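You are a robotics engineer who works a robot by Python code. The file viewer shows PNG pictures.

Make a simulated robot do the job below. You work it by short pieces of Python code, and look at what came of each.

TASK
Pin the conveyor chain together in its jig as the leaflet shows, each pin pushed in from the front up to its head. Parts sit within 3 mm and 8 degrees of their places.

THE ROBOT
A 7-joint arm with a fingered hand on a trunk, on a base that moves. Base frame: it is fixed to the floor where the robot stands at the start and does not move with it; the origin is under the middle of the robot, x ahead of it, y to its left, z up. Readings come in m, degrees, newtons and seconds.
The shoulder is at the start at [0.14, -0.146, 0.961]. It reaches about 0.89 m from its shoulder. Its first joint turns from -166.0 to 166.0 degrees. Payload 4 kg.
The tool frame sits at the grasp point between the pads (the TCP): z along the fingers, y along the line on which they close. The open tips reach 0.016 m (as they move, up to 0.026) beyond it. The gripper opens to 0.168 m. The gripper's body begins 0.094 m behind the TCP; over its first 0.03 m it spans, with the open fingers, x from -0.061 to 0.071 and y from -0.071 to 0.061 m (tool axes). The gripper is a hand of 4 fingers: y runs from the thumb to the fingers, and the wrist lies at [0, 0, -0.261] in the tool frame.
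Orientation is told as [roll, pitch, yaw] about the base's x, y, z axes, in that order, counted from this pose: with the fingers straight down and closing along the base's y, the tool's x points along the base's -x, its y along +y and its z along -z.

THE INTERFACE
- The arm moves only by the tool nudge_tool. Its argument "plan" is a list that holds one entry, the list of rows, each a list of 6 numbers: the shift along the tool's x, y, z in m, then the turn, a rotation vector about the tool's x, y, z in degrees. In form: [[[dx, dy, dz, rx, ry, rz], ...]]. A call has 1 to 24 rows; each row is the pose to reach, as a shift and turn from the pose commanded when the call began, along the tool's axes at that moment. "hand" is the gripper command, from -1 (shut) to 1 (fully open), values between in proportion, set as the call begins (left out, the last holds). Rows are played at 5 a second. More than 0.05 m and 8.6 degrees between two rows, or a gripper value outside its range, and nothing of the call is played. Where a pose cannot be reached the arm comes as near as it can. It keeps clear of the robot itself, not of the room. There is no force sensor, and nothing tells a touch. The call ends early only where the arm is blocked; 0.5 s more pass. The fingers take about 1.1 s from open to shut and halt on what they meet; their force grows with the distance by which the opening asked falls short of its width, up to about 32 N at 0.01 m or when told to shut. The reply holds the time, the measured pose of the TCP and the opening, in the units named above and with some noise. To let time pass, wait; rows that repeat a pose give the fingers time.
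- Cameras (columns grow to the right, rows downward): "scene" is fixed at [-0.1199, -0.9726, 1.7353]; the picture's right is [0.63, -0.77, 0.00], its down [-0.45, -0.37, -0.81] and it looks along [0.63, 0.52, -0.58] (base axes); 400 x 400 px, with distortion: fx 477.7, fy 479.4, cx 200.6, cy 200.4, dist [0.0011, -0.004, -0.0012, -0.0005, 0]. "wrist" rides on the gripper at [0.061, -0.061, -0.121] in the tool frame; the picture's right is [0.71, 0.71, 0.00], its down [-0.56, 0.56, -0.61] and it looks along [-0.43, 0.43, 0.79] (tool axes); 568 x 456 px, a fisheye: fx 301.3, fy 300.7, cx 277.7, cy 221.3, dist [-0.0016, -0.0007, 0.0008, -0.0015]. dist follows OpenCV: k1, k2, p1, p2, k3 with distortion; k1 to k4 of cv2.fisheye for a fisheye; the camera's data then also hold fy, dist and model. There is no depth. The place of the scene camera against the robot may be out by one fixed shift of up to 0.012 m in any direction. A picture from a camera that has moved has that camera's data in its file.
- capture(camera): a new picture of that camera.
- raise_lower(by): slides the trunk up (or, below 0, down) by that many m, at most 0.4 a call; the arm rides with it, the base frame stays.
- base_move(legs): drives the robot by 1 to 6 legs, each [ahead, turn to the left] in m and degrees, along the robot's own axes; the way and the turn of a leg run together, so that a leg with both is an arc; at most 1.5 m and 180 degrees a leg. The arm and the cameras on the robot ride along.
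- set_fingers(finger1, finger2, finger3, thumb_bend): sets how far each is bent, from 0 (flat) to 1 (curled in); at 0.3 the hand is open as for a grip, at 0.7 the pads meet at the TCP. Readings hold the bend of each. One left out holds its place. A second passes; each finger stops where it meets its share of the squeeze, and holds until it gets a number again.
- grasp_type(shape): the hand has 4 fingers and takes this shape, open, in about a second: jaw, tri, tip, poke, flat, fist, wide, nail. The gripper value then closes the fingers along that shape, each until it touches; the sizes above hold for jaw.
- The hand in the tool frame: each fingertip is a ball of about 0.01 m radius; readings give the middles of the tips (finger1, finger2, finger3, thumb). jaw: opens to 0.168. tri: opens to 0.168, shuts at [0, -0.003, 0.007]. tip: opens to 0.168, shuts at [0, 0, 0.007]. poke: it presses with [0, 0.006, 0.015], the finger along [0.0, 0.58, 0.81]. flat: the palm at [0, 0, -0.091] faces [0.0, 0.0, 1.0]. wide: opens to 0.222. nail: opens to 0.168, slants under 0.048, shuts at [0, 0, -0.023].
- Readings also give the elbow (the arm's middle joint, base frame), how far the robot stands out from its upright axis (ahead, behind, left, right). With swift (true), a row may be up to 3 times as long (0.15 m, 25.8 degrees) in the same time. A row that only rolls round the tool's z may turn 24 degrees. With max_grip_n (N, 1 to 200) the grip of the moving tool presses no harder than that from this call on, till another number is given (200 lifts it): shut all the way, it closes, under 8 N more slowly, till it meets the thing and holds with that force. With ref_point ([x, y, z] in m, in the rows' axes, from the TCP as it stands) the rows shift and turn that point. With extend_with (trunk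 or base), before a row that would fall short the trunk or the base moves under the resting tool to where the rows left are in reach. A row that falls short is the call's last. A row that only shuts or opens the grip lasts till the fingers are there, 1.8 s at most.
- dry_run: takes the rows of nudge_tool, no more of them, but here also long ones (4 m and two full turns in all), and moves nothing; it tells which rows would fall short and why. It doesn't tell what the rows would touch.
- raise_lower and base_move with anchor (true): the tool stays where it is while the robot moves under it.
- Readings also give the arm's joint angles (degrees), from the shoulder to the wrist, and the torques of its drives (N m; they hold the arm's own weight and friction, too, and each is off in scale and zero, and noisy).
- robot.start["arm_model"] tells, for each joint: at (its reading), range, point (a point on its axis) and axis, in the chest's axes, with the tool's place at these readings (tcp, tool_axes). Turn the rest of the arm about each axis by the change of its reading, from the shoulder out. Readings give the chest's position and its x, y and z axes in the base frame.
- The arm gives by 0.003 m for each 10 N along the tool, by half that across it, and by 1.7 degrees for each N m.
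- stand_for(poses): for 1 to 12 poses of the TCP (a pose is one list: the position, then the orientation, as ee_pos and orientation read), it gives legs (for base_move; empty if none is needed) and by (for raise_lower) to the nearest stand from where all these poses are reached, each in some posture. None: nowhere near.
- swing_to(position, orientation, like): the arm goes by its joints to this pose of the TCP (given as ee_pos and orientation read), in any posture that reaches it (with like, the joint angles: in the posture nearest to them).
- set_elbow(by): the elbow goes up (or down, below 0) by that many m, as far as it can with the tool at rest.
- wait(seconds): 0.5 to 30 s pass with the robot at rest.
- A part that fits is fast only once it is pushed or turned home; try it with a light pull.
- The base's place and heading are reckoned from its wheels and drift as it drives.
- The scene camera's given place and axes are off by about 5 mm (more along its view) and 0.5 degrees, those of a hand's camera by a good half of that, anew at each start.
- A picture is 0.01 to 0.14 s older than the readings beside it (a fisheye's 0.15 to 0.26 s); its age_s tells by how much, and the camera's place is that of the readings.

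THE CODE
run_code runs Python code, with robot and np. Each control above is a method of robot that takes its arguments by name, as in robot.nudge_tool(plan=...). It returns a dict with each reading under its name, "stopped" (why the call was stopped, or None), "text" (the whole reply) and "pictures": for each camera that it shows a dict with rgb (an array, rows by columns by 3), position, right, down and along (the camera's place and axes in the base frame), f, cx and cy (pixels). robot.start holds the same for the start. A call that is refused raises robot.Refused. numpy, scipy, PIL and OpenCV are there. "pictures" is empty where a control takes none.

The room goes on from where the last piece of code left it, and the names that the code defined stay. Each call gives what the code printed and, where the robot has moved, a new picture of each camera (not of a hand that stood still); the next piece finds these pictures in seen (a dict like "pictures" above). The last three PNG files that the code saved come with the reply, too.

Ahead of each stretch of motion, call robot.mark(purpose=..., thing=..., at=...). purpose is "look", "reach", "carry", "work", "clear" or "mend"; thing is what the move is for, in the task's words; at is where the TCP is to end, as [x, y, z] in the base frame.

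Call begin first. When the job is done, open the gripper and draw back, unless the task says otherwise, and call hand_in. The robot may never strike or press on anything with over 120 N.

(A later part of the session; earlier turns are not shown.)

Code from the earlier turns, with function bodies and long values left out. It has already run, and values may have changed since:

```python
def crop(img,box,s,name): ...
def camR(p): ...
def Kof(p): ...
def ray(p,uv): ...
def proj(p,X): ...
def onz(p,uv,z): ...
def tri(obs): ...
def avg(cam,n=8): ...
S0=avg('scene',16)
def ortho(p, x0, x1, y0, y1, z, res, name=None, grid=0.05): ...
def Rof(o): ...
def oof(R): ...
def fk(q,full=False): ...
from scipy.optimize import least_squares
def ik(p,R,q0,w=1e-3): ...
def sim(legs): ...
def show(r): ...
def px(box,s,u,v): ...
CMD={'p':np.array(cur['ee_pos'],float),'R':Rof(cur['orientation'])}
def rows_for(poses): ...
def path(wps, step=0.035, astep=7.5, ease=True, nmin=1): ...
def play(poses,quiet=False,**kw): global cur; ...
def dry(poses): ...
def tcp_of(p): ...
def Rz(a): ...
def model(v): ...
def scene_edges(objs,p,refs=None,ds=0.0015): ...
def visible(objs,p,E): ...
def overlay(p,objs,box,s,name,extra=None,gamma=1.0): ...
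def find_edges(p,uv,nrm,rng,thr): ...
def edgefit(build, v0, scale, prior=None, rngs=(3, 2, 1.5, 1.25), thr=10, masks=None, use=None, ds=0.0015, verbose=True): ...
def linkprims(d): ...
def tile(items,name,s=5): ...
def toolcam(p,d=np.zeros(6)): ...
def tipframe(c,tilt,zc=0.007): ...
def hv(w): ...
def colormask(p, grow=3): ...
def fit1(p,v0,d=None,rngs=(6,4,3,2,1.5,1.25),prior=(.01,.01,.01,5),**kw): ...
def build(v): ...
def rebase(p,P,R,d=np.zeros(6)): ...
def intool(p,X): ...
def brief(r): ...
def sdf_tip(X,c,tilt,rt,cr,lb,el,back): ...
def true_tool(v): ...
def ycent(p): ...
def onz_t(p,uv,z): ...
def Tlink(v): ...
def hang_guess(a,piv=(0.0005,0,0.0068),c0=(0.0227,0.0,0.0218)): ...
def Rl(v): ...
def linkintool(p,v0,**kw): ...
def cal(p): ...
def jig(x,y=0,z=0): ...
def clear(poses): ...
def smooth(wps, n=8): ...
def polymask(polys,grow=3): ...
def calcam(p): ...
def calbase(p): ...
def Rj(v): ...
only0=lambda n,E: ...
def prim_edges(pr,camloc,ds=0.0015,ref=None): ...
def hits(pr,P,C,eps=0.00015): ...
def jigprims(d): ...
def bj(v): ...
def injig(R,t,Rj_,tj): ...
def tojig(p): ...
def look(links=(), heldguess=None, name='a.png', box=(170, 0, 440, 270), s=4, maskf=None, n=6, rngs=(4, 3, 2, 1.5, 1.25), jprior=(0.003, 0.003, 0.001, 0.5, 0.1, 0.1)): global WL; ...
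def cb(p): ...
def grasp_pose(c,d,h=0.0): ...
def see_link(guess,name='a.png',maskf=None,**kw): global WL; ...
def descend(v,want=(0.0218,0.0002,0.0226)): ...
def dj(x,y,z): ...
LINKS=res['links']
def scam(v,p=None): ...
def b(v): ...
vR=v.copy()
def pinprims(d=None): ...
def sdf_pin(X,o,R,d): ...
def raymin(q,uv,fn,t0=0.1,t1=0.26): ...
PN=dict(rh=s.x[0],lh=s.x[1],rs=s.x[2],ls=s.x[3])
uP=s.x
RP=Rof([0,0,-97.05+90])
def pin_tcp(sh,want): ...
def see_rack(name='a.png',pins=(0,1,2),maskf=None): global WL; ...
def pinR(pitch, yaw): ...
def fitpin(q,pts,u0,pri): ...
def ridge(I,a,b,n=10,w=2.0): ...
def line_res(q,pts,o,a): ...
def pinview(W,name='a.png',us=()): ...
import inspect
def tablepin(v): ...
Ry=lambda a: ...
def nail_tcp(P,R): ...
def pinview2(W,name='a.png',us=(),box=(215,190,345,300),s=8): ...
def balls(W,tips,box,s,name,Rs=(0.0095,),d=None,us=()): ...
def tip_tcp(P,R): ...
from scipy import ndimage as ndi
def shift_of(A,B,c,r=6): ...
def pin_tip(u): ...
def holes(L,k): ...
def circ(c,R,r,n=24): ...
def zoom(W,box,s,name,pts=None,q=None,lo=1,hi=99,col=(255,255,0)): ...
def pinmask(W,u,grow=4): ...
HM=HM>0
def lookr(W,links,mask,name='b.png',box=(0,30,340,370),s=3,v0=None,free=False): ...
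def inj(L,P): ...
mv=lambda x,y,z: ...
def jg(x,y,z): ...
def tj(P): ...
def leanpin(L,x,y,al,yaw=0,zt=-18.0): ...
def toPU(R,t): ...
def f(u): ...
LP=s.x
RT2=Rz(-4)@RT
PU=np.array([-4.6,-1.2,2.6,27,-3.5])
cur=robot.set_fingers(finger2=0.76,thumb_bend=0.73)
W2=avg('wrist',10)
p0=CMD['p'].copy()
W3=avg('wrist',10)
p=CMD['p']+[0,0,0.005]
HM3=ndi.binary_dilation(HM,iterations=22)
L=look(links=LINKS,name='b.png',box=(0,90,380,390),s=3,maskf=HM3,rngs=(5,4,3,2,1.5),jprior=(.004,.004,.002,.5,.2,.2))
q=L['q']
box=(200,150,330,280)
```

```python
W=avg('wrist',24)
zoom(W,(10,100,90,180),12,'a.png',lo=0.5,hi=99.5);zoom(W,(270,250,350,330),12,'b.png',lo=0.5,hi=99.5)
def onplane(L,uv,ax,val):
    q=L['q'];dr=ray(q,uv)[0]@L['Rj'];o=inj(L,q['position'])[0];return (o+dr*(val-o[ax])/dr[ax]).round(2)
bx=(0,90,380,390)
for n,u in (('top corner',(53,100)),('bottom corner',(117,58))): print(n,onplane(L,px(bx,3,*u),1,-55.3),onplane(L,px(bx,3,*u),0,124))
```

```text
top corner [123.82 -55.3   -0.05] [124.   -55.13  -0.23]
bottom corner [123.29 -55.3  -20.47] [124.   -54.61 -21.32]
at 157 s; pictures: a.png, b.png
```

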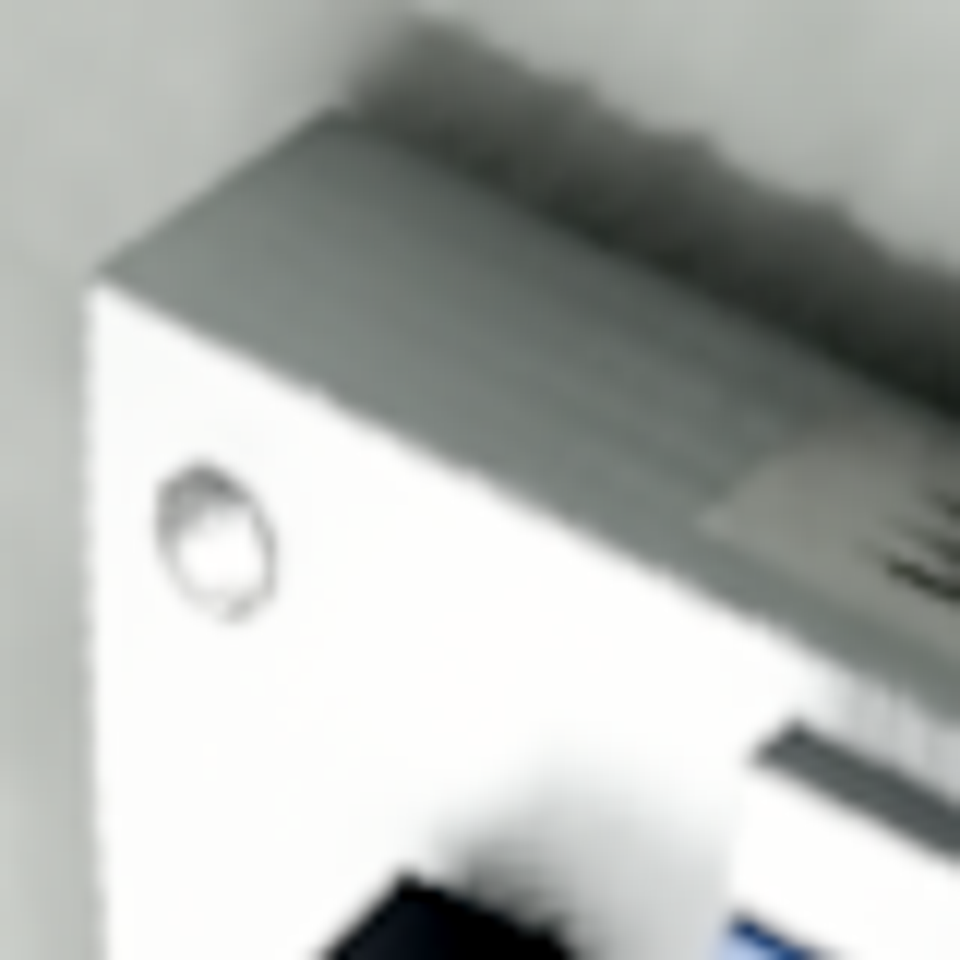

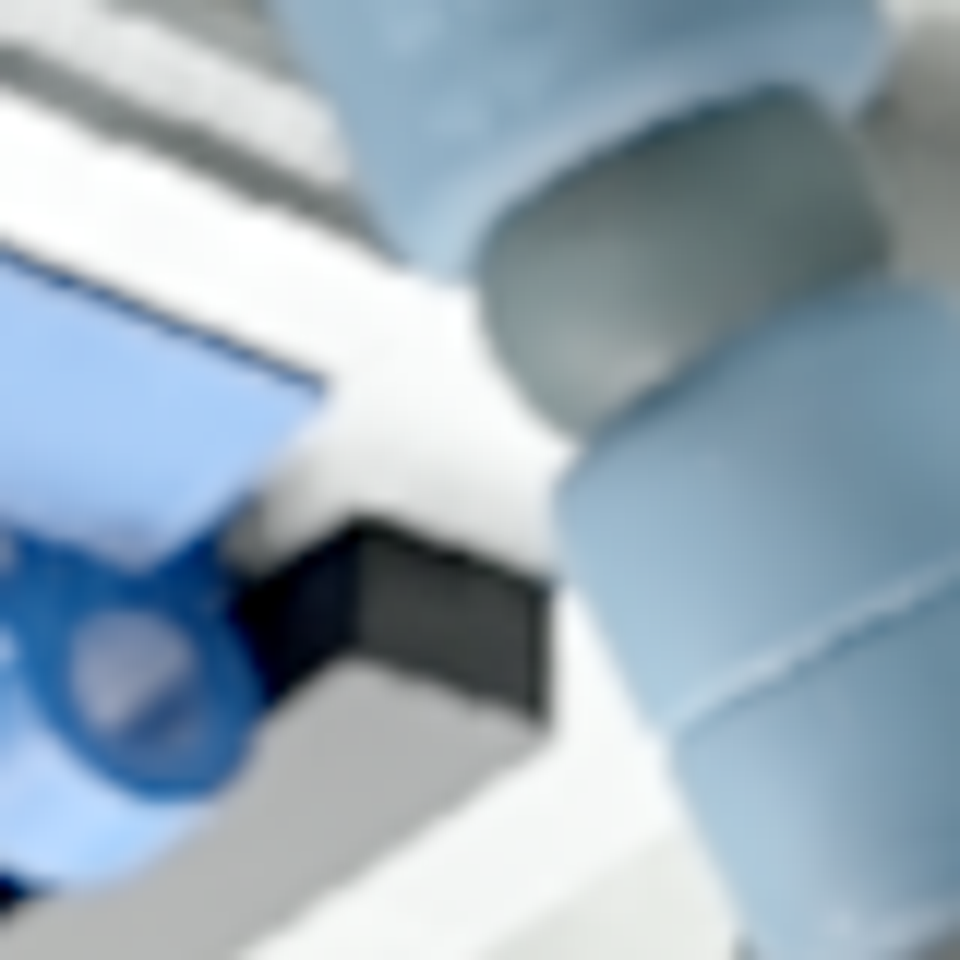

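```python
ZTJ=-20.3
for n,u in (('rail foot',(797,722)),('rail top',(752,762))): print(n,onplane(L,px((10,100,90,180),12,*u),0,76.3),onplane(L,px((10,100,90,180),12,*u),2,0))
pts=np.array([px(box,8,*u) for u in [(122,778),(196,695),(245,640),(300,572),(360,510),(420,455),(242,828),(335,722),(375,675),(440,625),(490,565),(550,508),(118,880),(716,362),(672,302),(640,272)]])
def f(u):
    R,t,_=leanpin(L,*u[:4],zt=ZTJ);r=raymin(q,pts,lambda X:sdf_pin(X,t,R,PN))*1e3;r[:12]-=u[4]
    a=L['Rj'].T@R[:,1];o=inj(L,t)[0];n=np.cross([1,0,0],a);n/=np.linalg.norm(n)
    return np.r_[r,0.7*(min((o-[0,-55.3,0])@n,(o-[0,-51,2.6])@n)-3.6-u[4]*.7)]
s=least_squares(f,[*LP,0.3],jac='3-point',loss='soft_l1',f_scale=.3);LP=s.x[:4];print(s.x.round(2),s.fun.round(2))
o=leanpin(L,*LP,zt=ZTJ);overlay(q,[o],box,8,'a.png',gamma=0.6);print(inj(L,o[1]),toPU(*o[:2]).round(2),inj(L,CMD['p']+CMD['R']@[0,0,0.0066]))
```

```text
rail foot [ 76.3  -49.14  -2.06] [ 75.11 -51.16   0.  ]
rail top [ 76.3  -49.45   1.98] [ 77.48 -47.44   0.  ]
[-33.25 -76.17  33.07 -20.47   0.74] [-0.34 -0.17 -0.05  0.39  0.32 -0.06  0.01 -0.33 -0.54  0.33 -0.    0.29  1.21  0.04  0.16  0.17  0.18]
[[-33.2484 -76.1733  -9.1896]] [-5.66 -0.45 18.09 28.13 -6.19] [[-35.304  -82.4998   1.7623]]
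at 157 s; pictures: a.png
```

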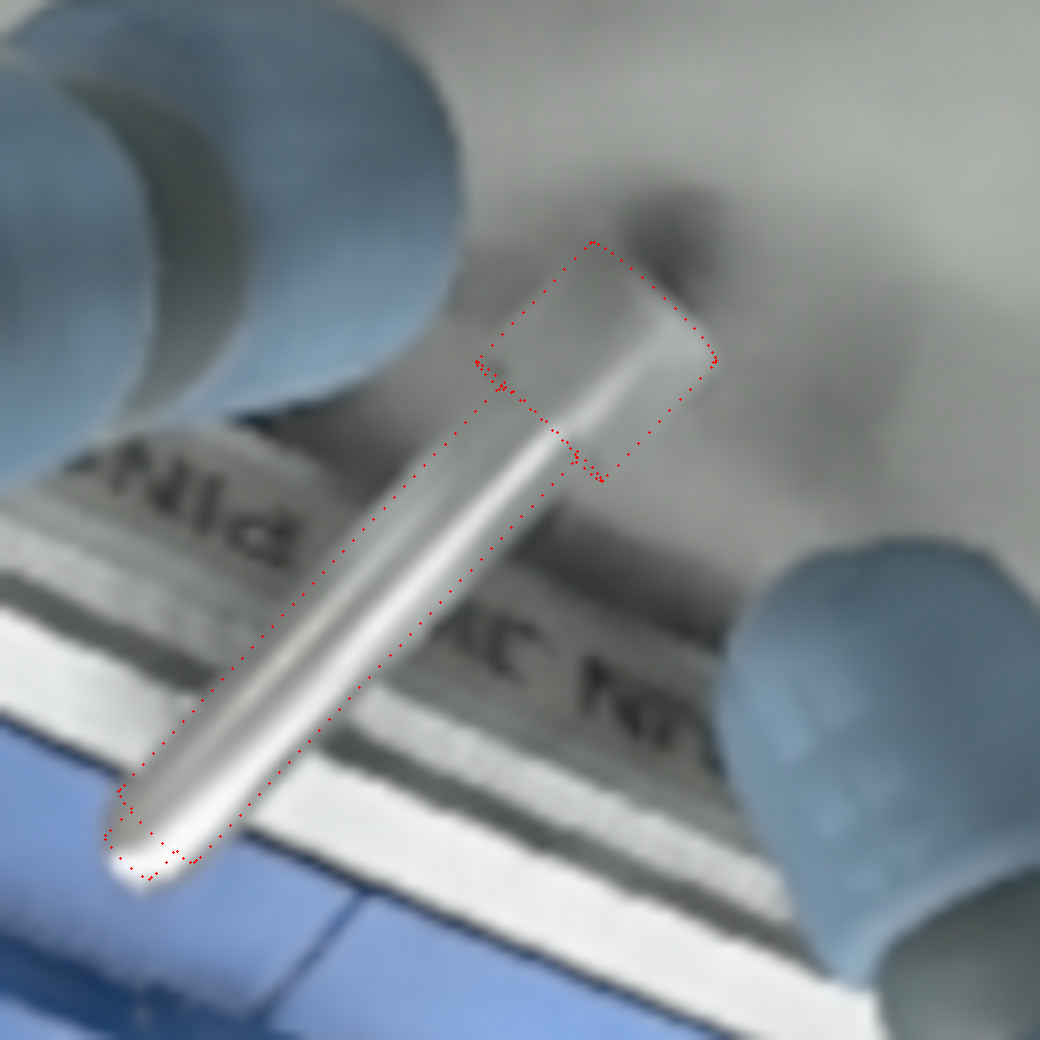

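```python
TM=np.array([0,0,0.0066]);Pm=L['tj']+L['Rj']@np.array([-33.9,-80.6,-8.3])*1e-3
RT3=Rz(-2)@RT2;p=tip_tcp(Pm,RT3);print(p);p[2]=0.8668
p0=CMD['p'].copy()
play([(np.r_[p[:2],p0[2]-0.002],RT3),(p+[0,0,0.005],RT3),(p+[0,0,0.001],RT3),(p,RT3),(p,RT3)],quiet=True);brief(cur);print(cur['bend'],cur['ee_pos'],CMD['p'],cur['orientation'],cur['clock'])
W0=avg('wrist',10);PU=toPU(*o[:2]);print(PU.round(2));box=(200,165,330,295);pinview2(W0,'a.png',[PU],box=box)
```

```text
[ 0.5754 -0.2918  0.8676]
z 0.8684 cmd 0.8668 tau [-12.53, -4.29, 0.09, -0.05] tips [-0.0003, 0.0246, 0.0068] [0.0005, -0.0252, 0.0059] w 0.032
[0.05, 0.63, 0.05, 0.62] [0.5778, -0.29, 0.8684] [ 0.5754 -0.2918  0.8668] [0.2, -5.1, -23.0] 158.4
[-4.41  0.6   7.06 28.11 -4.29]
at 158 s; pictures: scene, wrist, a.png
```

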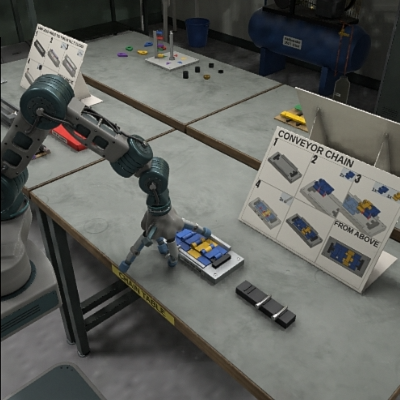

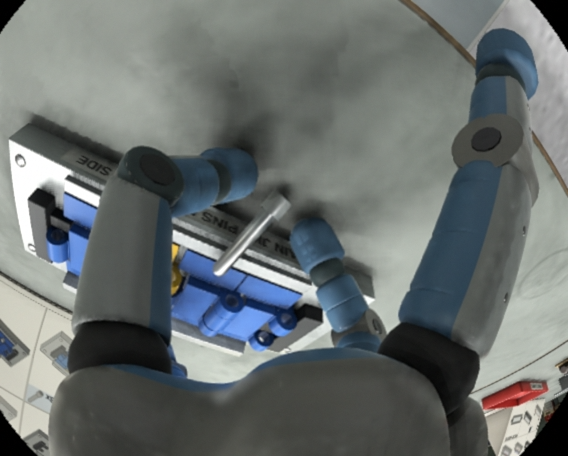

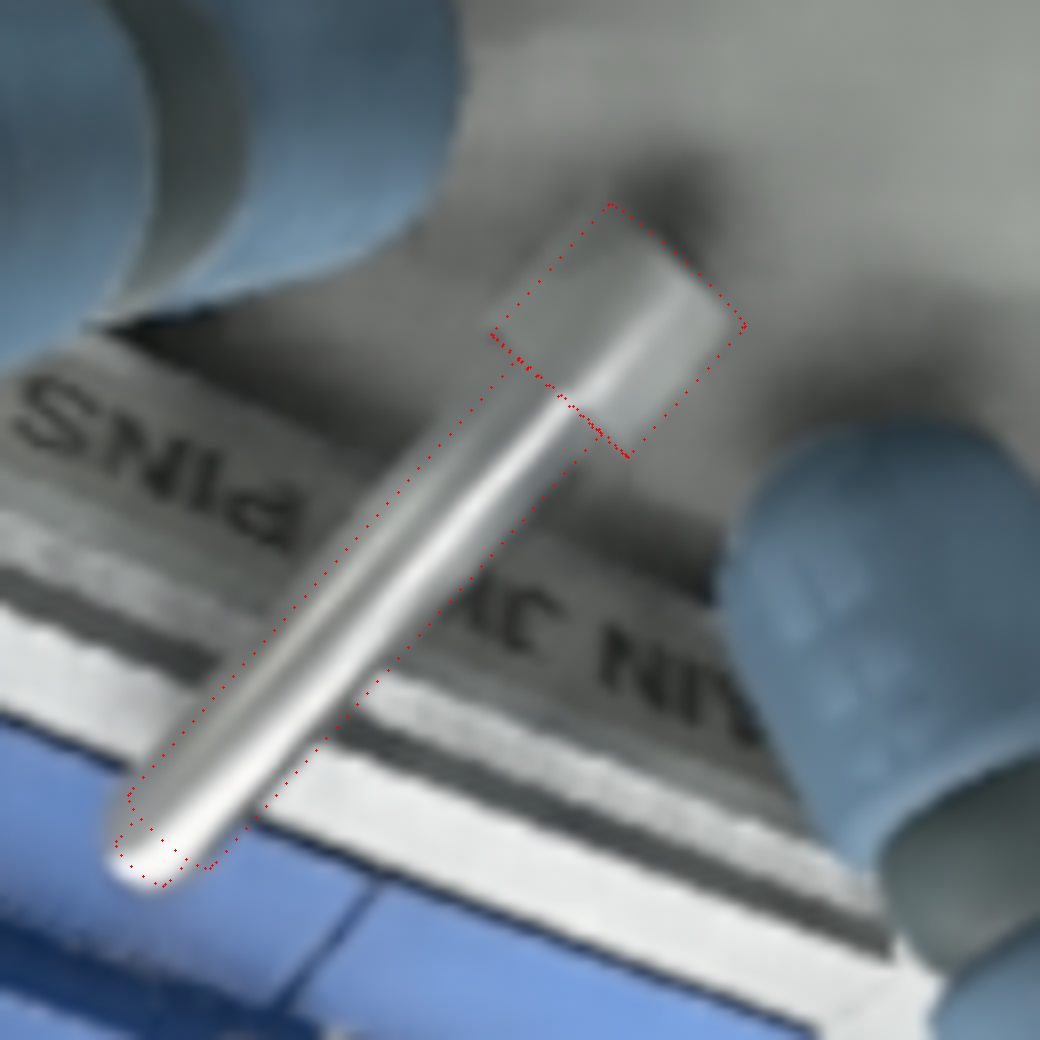

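```python
p=CMD['p']-[0,0,0.0007]
play([(p,RT3)]*4,hand=hv(0.003),max_grip_n=16,quiet=True);brief(cur);print(cur['bend'],cur['fingertips'],cur['ee_pos'],CMD['p'],cur['joint torques'],cur['clock'])
W1=avg('wrist',10);pinview2(W1,'a.png',[PU],box=box)
```

```text
z 0.8679 cmd 0.8661 tau [-11.98, -4.02, 0.0, -0.09] tips [-0.0003, 0.0127, 0.0061] [-0.0001, -0.0121, 0.0064] w 0.0101
[0.09, 0.69, 0.08, 0.68] [[0.1198, -0.0004, -0.0089], [-0.0003, 0.0127, 0.0061], [-0.121, -0.0002, -0.0093], [-0.0001, -0.0121, 0.0064]] [0.577, -0.2905, 0.8679] [ 0.5754 -0.2918  0.8661] [-0.27, 0.11, -11.98, -4.02, 0.0, -0.09, 0.06] 159.9
at 160 s; pictures: scene, wrist, a.png
```

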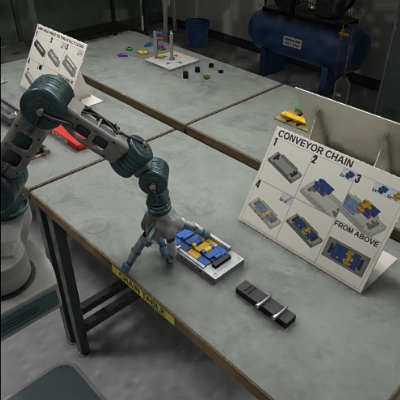

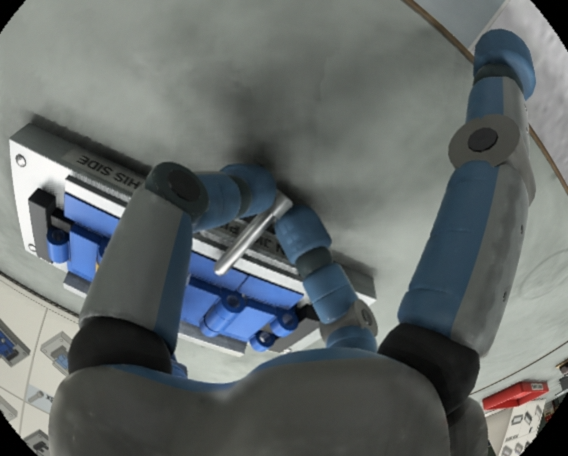

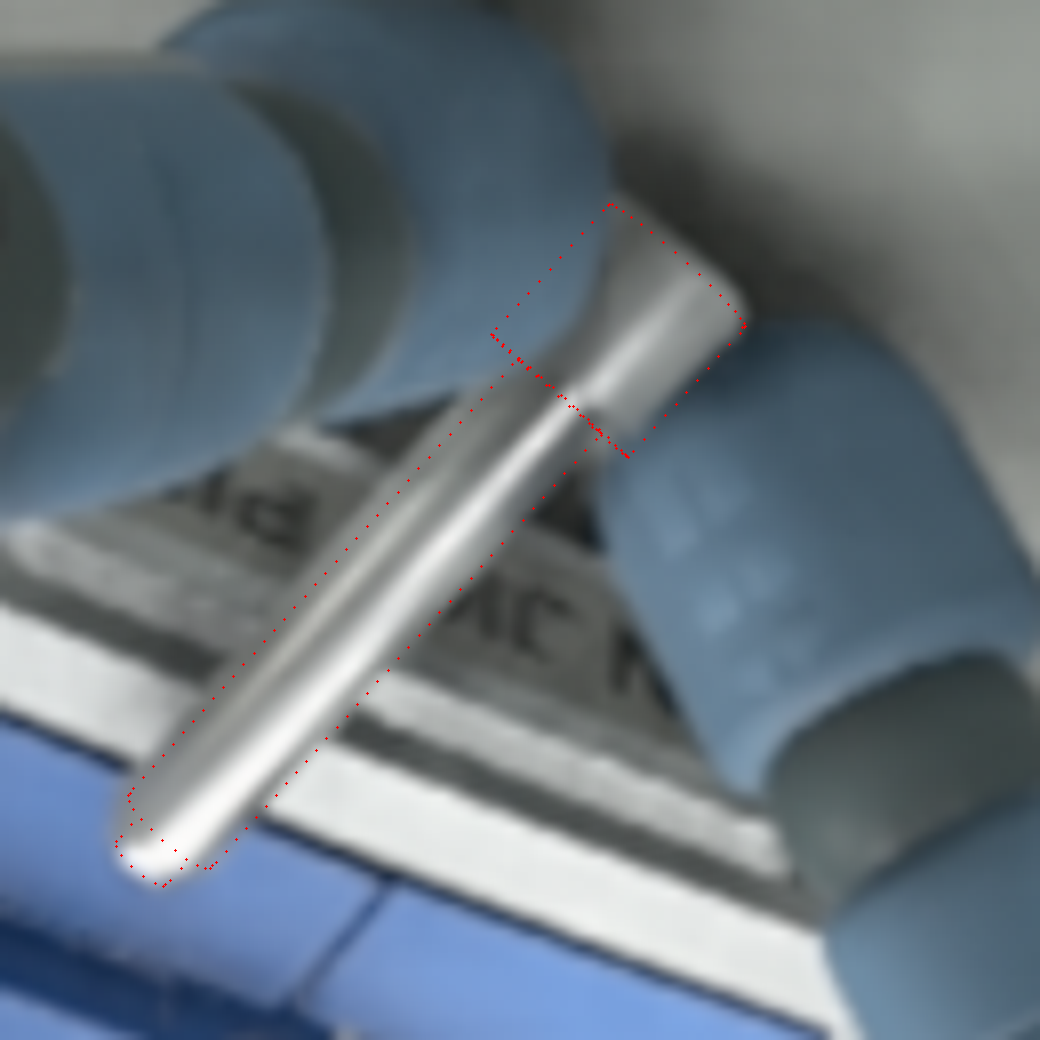

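```python
p0=CMD['p'].copy()
robot.mark(purpose='mend',thing='first pin',at=jg(211,-46,11).round(4).tolist())
play([(p0+[0,0,z*1e-3],RT3) for z in (2.5,6,11,11,11)],quiet=True);brief(cur);print(cur['bend'],cur['ee_pos'],CMD['p'],cur['orientation'],cur['clock'])
W2=avg('wrist',10);pinview2(W2,'a.png',[PU],box=box)
```

```text
z 0.8797 cmd 0.8771 tau [-12.13, -3.66, 0.64, 0.5] tips [-0.0003, 0.0127, 0.0061] [-0.0006, -0.0119, 0.0046] w 0.0104
[0.27, 0.69, 0.14, 0.68] [0.5786, -0.2897, 0.8797] [ 0.5754 -0.2918  0.8771] [0.0, -5.2, -22.6] 161.2
at 161 s; pictures: scene, wrist, a.png
```

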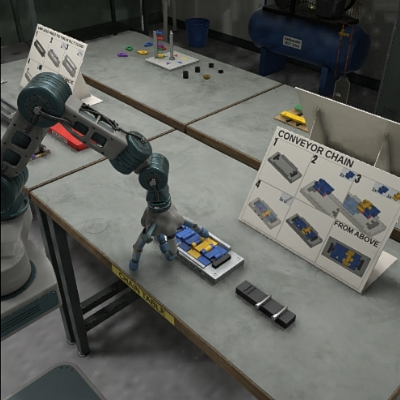

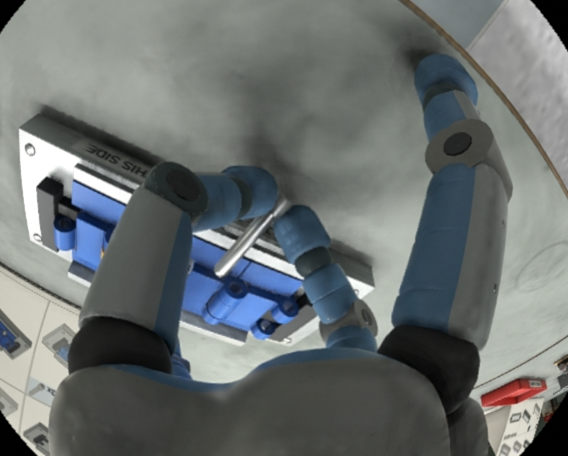

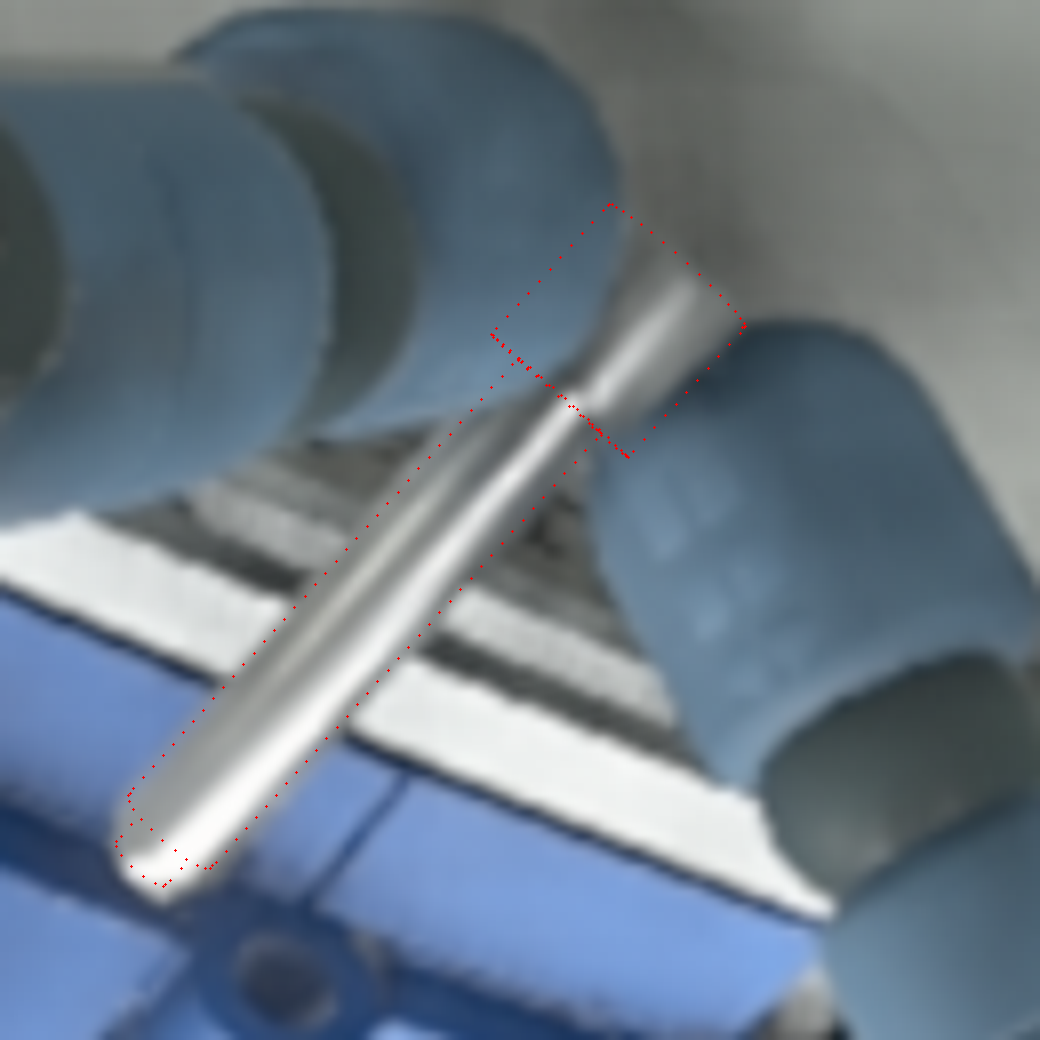

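```python
print(cur['fingertips'])
Ree=Rof(cur['orientation'])
for t in cur['fingertips']: print(tj(CMD['p']+[0,0,0.0015]+Ree@np.array(t)).round(1))
cur=robot.set_fingers(finger1=0.0,finger3=0.0);brief(cur);print(cur['bend'],cur['ee_pos'],cur['orientation'],cur['joint torques'])
W3=avg('wrist',10);pinview2(W3,'a.png',[PU],box=box)
S=avg('scene',16);crop(S['rgb'],(140,205,260,295),9,'b.png')
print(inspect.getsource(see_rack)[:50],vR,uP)
```

```text
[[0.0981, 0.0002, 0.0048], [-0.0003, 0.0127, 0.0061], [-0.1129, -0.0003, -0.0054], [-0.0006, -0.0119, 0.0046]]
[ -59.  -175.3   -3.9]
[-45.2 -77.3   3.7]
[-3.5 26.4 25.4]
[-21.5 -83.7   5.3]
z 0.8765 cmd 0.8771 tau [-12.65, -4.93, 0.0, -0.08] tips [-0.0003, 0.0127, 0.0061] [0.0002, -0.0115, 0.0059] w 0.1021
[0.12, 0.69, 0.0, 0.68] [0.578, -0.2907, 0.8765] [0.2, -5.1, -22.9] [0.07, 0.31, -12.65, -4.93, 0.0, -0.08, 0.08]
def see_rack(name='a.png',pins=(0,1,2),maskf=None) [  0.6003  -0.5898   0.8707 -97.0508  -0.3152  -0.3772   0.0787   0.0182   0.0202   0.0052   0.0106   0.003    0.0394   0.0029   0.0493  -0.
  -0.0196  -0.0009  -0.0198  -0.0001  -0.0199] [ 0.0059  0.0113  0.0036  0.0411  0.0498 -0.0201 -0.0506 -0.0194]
at 162 s; pictures: scene, wrist, a.png, b.png
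```

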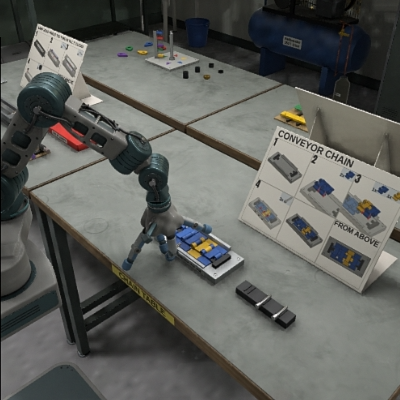

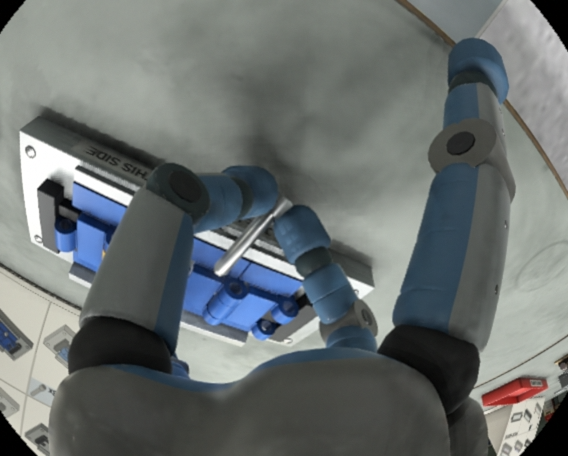

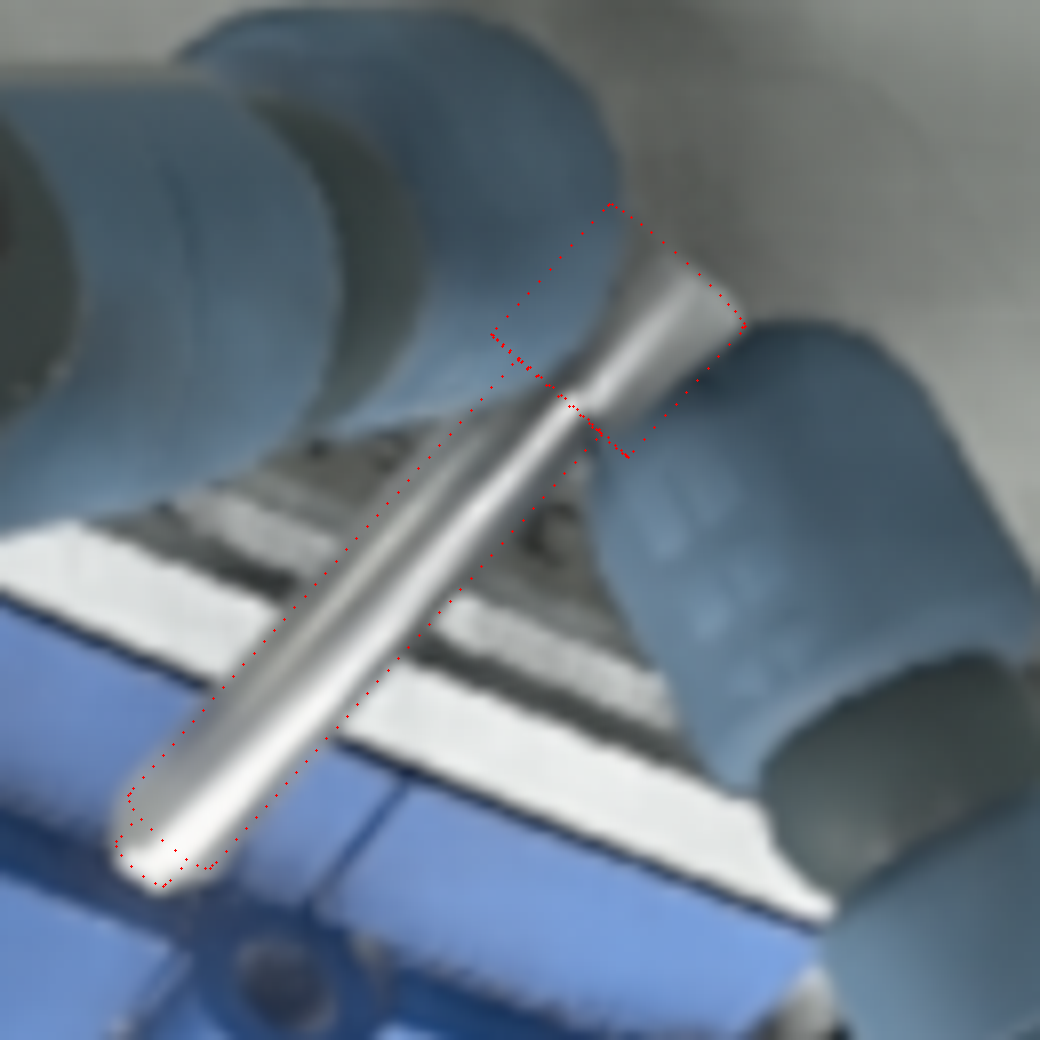

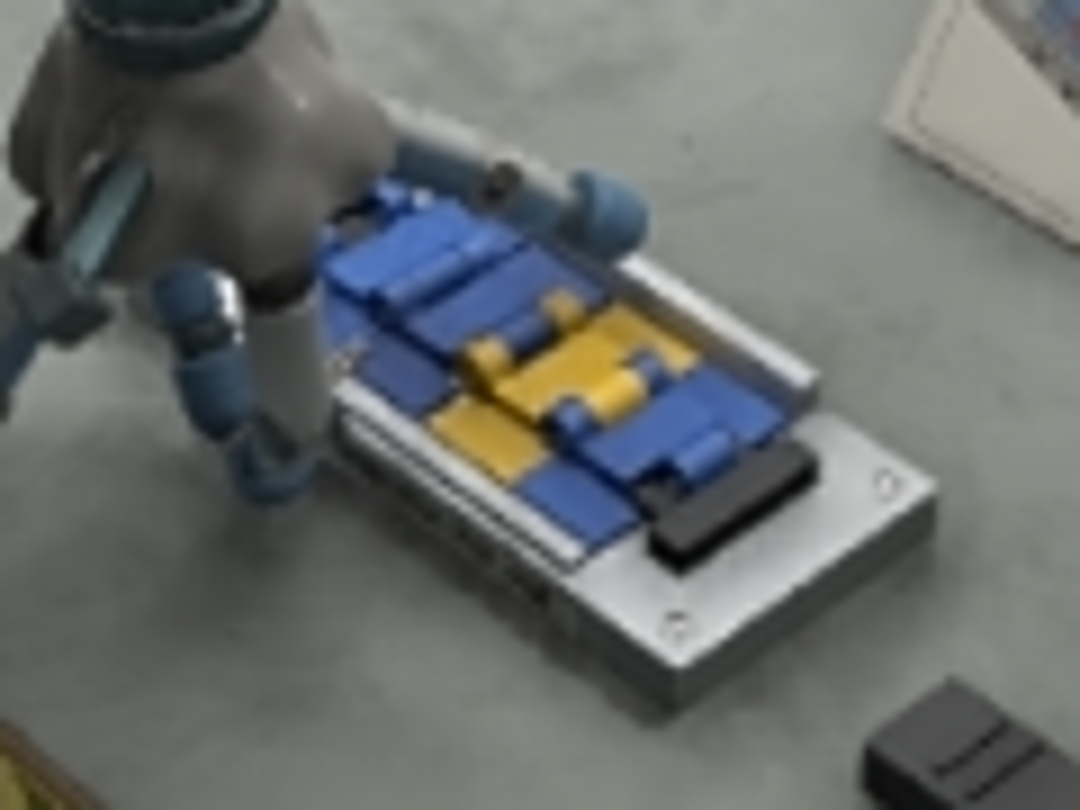

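```python
PU=np.array([-4.3,0.7,7.0,26,-2.0])
RK=RP@Ry(15)
def tcp_for(shj,R,u=None): return jg(*shj)-R@(np.array((PU if u is None else u)[:3])*1e-3)
tgt=tcp_for((211,-41,14),RK);print(tj(tgt))
wps=[(jg(-30,-78,30),RT3),(jg(60,-66,36),RP@Ry(-2)),(jg(160,-54,34),RP@Ry(4)),(tgt,RK)]
poses=path(smooth(wps),step=0.028,astep=5);poses+=[poses[-1]]*2
print(len(poses),clear(poses))
for p_,R_ in poses[:-2]: print(tj(p_).round(0),tj(p_+R_@[-0.126,0,-0.015]).round(0))
t=robot.dry_run(plan=[rows_for(poses+[(tgt-[0,0,0.012],RK)])])['text'];print(t)
```

```text
[211.7118 -43.3382  21.8744]
Traceback (most recent call last):
  File "code146", line 7, in <module>
    print(len(poses),clear(poses))
                     ~~~~~^^^^^^^
  File "code39", line 8, in clear
    def clear(poses): return round(min(np.linalg.norm((HP@R.T+p)[:,None]-LP[None],axis=2).min() for p,R in poses)-0.013,3)
                                   ~~~^^^^^^^^^^^^^^^^^^^^^^^^^^^^^^^^^^^^^^^^^^^^^^^^^^^^^^^^^^^^^^^^^^^^^^^^^^^
  File "code39", line 8, in <genexpr>
    def clear(poses): return round(min(np.linalg.norm((HP@R.T+p)[:,None]-LP[None],axis=2).min() for p,R in poses)-0.013,3)
                                                      ~~~~~~~~~~~~~~~~~~^~~~~~~~~
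ValueError: operands could not be broadcast together with shapes (14,1,3) (1,4)
at 162 s; pictures: none, as the robot has not moved
```

```python
LB=np.array([0.835,-0.3375,0.853]);ny=np.array([0.125,0.992,0]);d_=ray(S0,(277,126))[0]
LT=S0['position']+d_*((LB-S0['position'])@ny/(d_@ny))
LP=np.array([LB+a*(LT-LB)-b*ny for a in np.linspace(0,1,30) for b in np.linspace(0,0.4,40)]+[LB+a*(LT-LB)+c*np.array([.992,-.125,0]) for a in np.linspace(0,1,15) for c in np.linspace(0,0.25*(1-a),12)])
print(len(poses),clear(poses))
for p_,R_ in poses[:-2]: print(tj(p_).round(0),tj(p_+R_@[-0.126,0,-0.015]).round(0))
t=robot.dry_run(plan=[rows_for(poses+[(tgt-[0,0,0.012],RK)])])['text'];print(t)
if t.startswith('every') and clear(poses)>0.04:
    play(poses,quiet=True);brief(cur);print(cur['bend'],cur['ee_pos'],CMD['p'],cur['orientation'],cur['clock'],cur['joint angles'])
    W=avg('wrist',10);pinview2(W,'b.png',[PU],box=box)
    shs=see_rack('a.png',pins=(1,2),maskf=HM|pinmask(W,PU))
```

```text
13 0.087
[-30. -79.  21.] [ 4. 40. 47.]
[ -9. -75.  30.] [18. 46. 55.]
[ 14. -72.  33.] [31. 51. 56.]
[ 41. -69.  34.] [48. 56. 55.]
[ 68. -65.  35.] [67. 60. 54.]
[ 95. -62.  35.] [94. 64. 50.]
[122. -58.  35.] [122.  68.  46.]
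[149. -55.  33.] [149.  72.  40.]
[176. -50.  30.] [176.  76.  28.]
[200. -46.  25.] [200.  81.  12.]
[212. -43.  22.] [211.  82.   4.]
every row is in reach
fingertips at the last pose, as now bent (base frame): [[0.474, -0.524, 0.915], [0.584, -0.525, 0.874], [0.708, -0.553, 0.862], [0.581, -0.549, 0.874]]
z 0.8919 cmd 0.8907 tau [-17.03, -5.06, 0.4, -0.02] tips [-0.0003, 0.0127, 0.0061] [0.0002, -0.0115, 0.0059] w 0.1029
[0.12, 0.69, 0.0, 0.68] [0.5844, -0.5377, 0.8919] [ 0.5819 -0.5396  0.8907] [0.0, 14.7, -7.2] 165.0 [4.6, 39.5, 54.0, 60.1, 37.4, 73.2, -169.4]
n [259] rms px 0.208 med 0.105
rack shift [-0.21 -0.32 -0.1 ] [-0.31 -0.27  1.2 ]
shoulders in tool [[ -8.42 -46.73  14.52]
 [ -7.66 -96.93  14.09]]
at 165 s; pictures: scene, wrist, b.png, a.png
```

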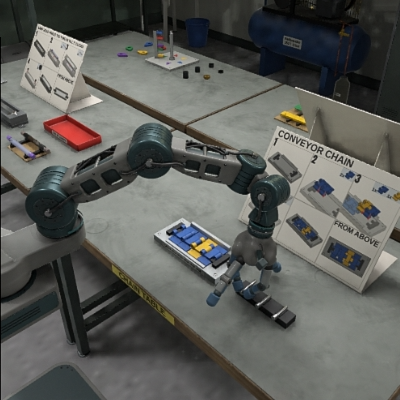

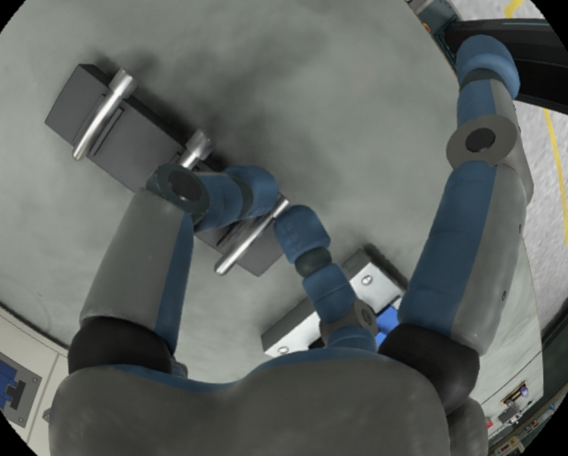

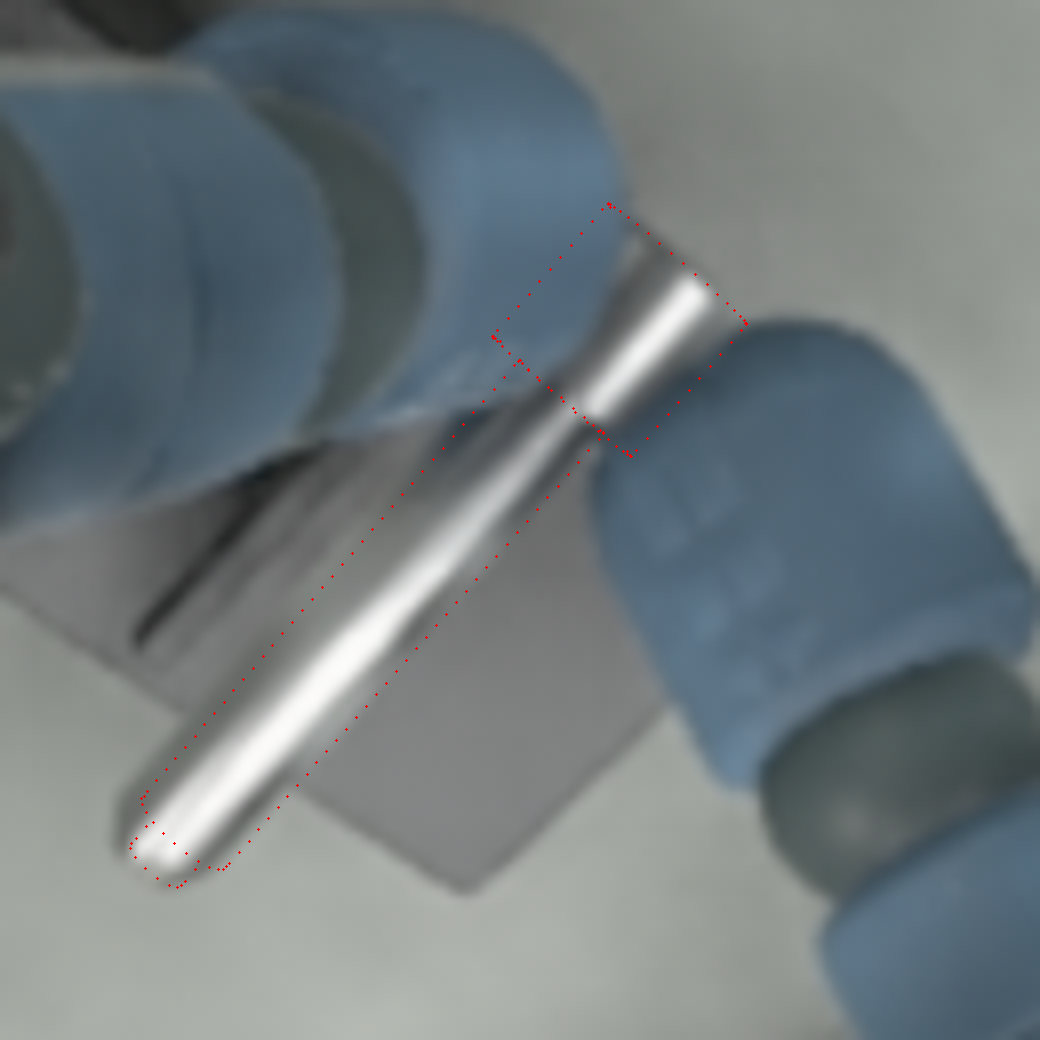

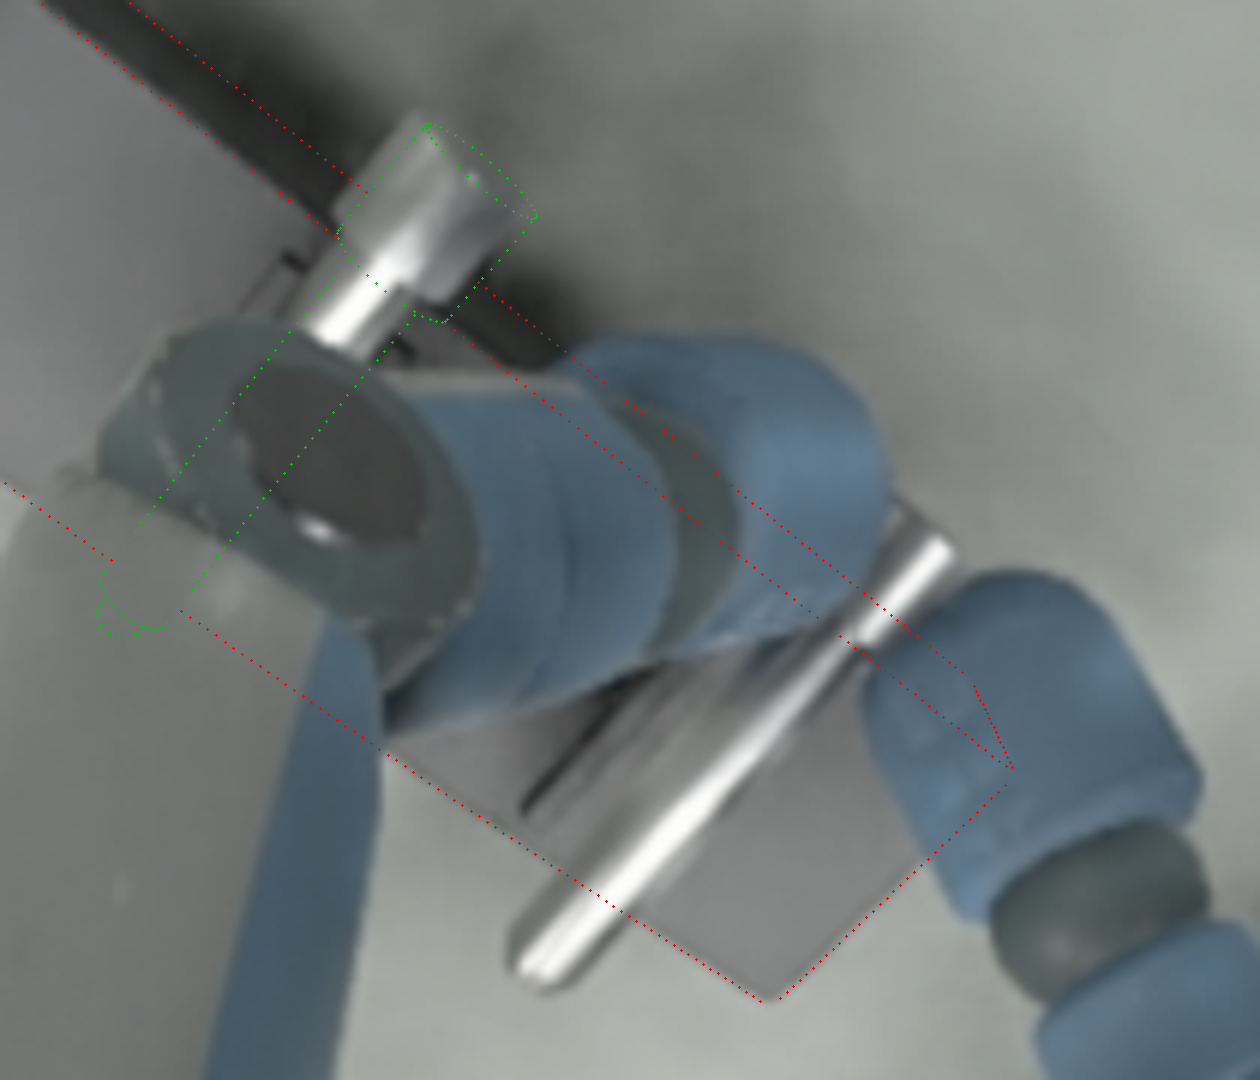

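```python
nom=2*shs[0]-shs[1];print(nom)
G1=CMD['p']+CMD['R']@nom*1e-3;print(tj(G1))
tgt=G1+dj(0,-3.2,0.8)-RK@PU[:3]*1e-3;print(tj(tgt),tj(CMD['p']))
p0=CMD['p'].copy()
poses=[(np.r_[tgt[:2],p0[2]-0.003],RK),(tgt+[0,0,0.002],RK),(tgt,RK),(tgt,RK),(tgt,RK)]
play(poses,quiet=True);brief(cur);print(cur['bend'],cur['ee_pos'],CMD['p'],cur['orientation'],cur['clock'],cur['joint torques'])
W1=avg('wrist',10);pinview2(W1,'b.png',[PU],box=box)
shs=see_rack('a.png',pins=(1,2),maskf=HM|pinmask(W,PU));print(2*shs[0]-shs[1])
print(shift_of(W,W1,(220,270)))
```

```text
[-9.1806  3.4677 14.9434]
[208.2188 -38.3556   5.0641]
[208.9307 -43.8938  13.7385] [211.7118 -43.3382  21.8744]
z 0.8842 cmd 0.8825 tau [-16.37, -5.52, 0.42, 0.07] tips [-0.0003, 0.0127, 0.0061] [0.0002, -0.0115, 0.0059] w 0.1029
[0.12, 0.69, 0.0, 0.68] [0.5834, -0.5356, 0.8842] [ 0.5817 -0.5368  0.8825] [0.1, 14.7, -7.2] 166.3 [-0.37, 0.56, -16.37, -5.52, 0.42, 0.07, 0.12]
n [269] rms px 0.207 med 0.115
rack shift [-0.06  0.83 -0.43] [-0.31 -0.1   1.18]
shoulders in tool [[ -8.03 -49.68   6.54]
 [ -7.3  -99.88   6.27]]
[-8.7528  0.5229  6.8187]
(array([-0.03,  0.1 ]), np.float64(4.2))
at 166 s; pictures: scene, wrist, b.png, a.png
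```

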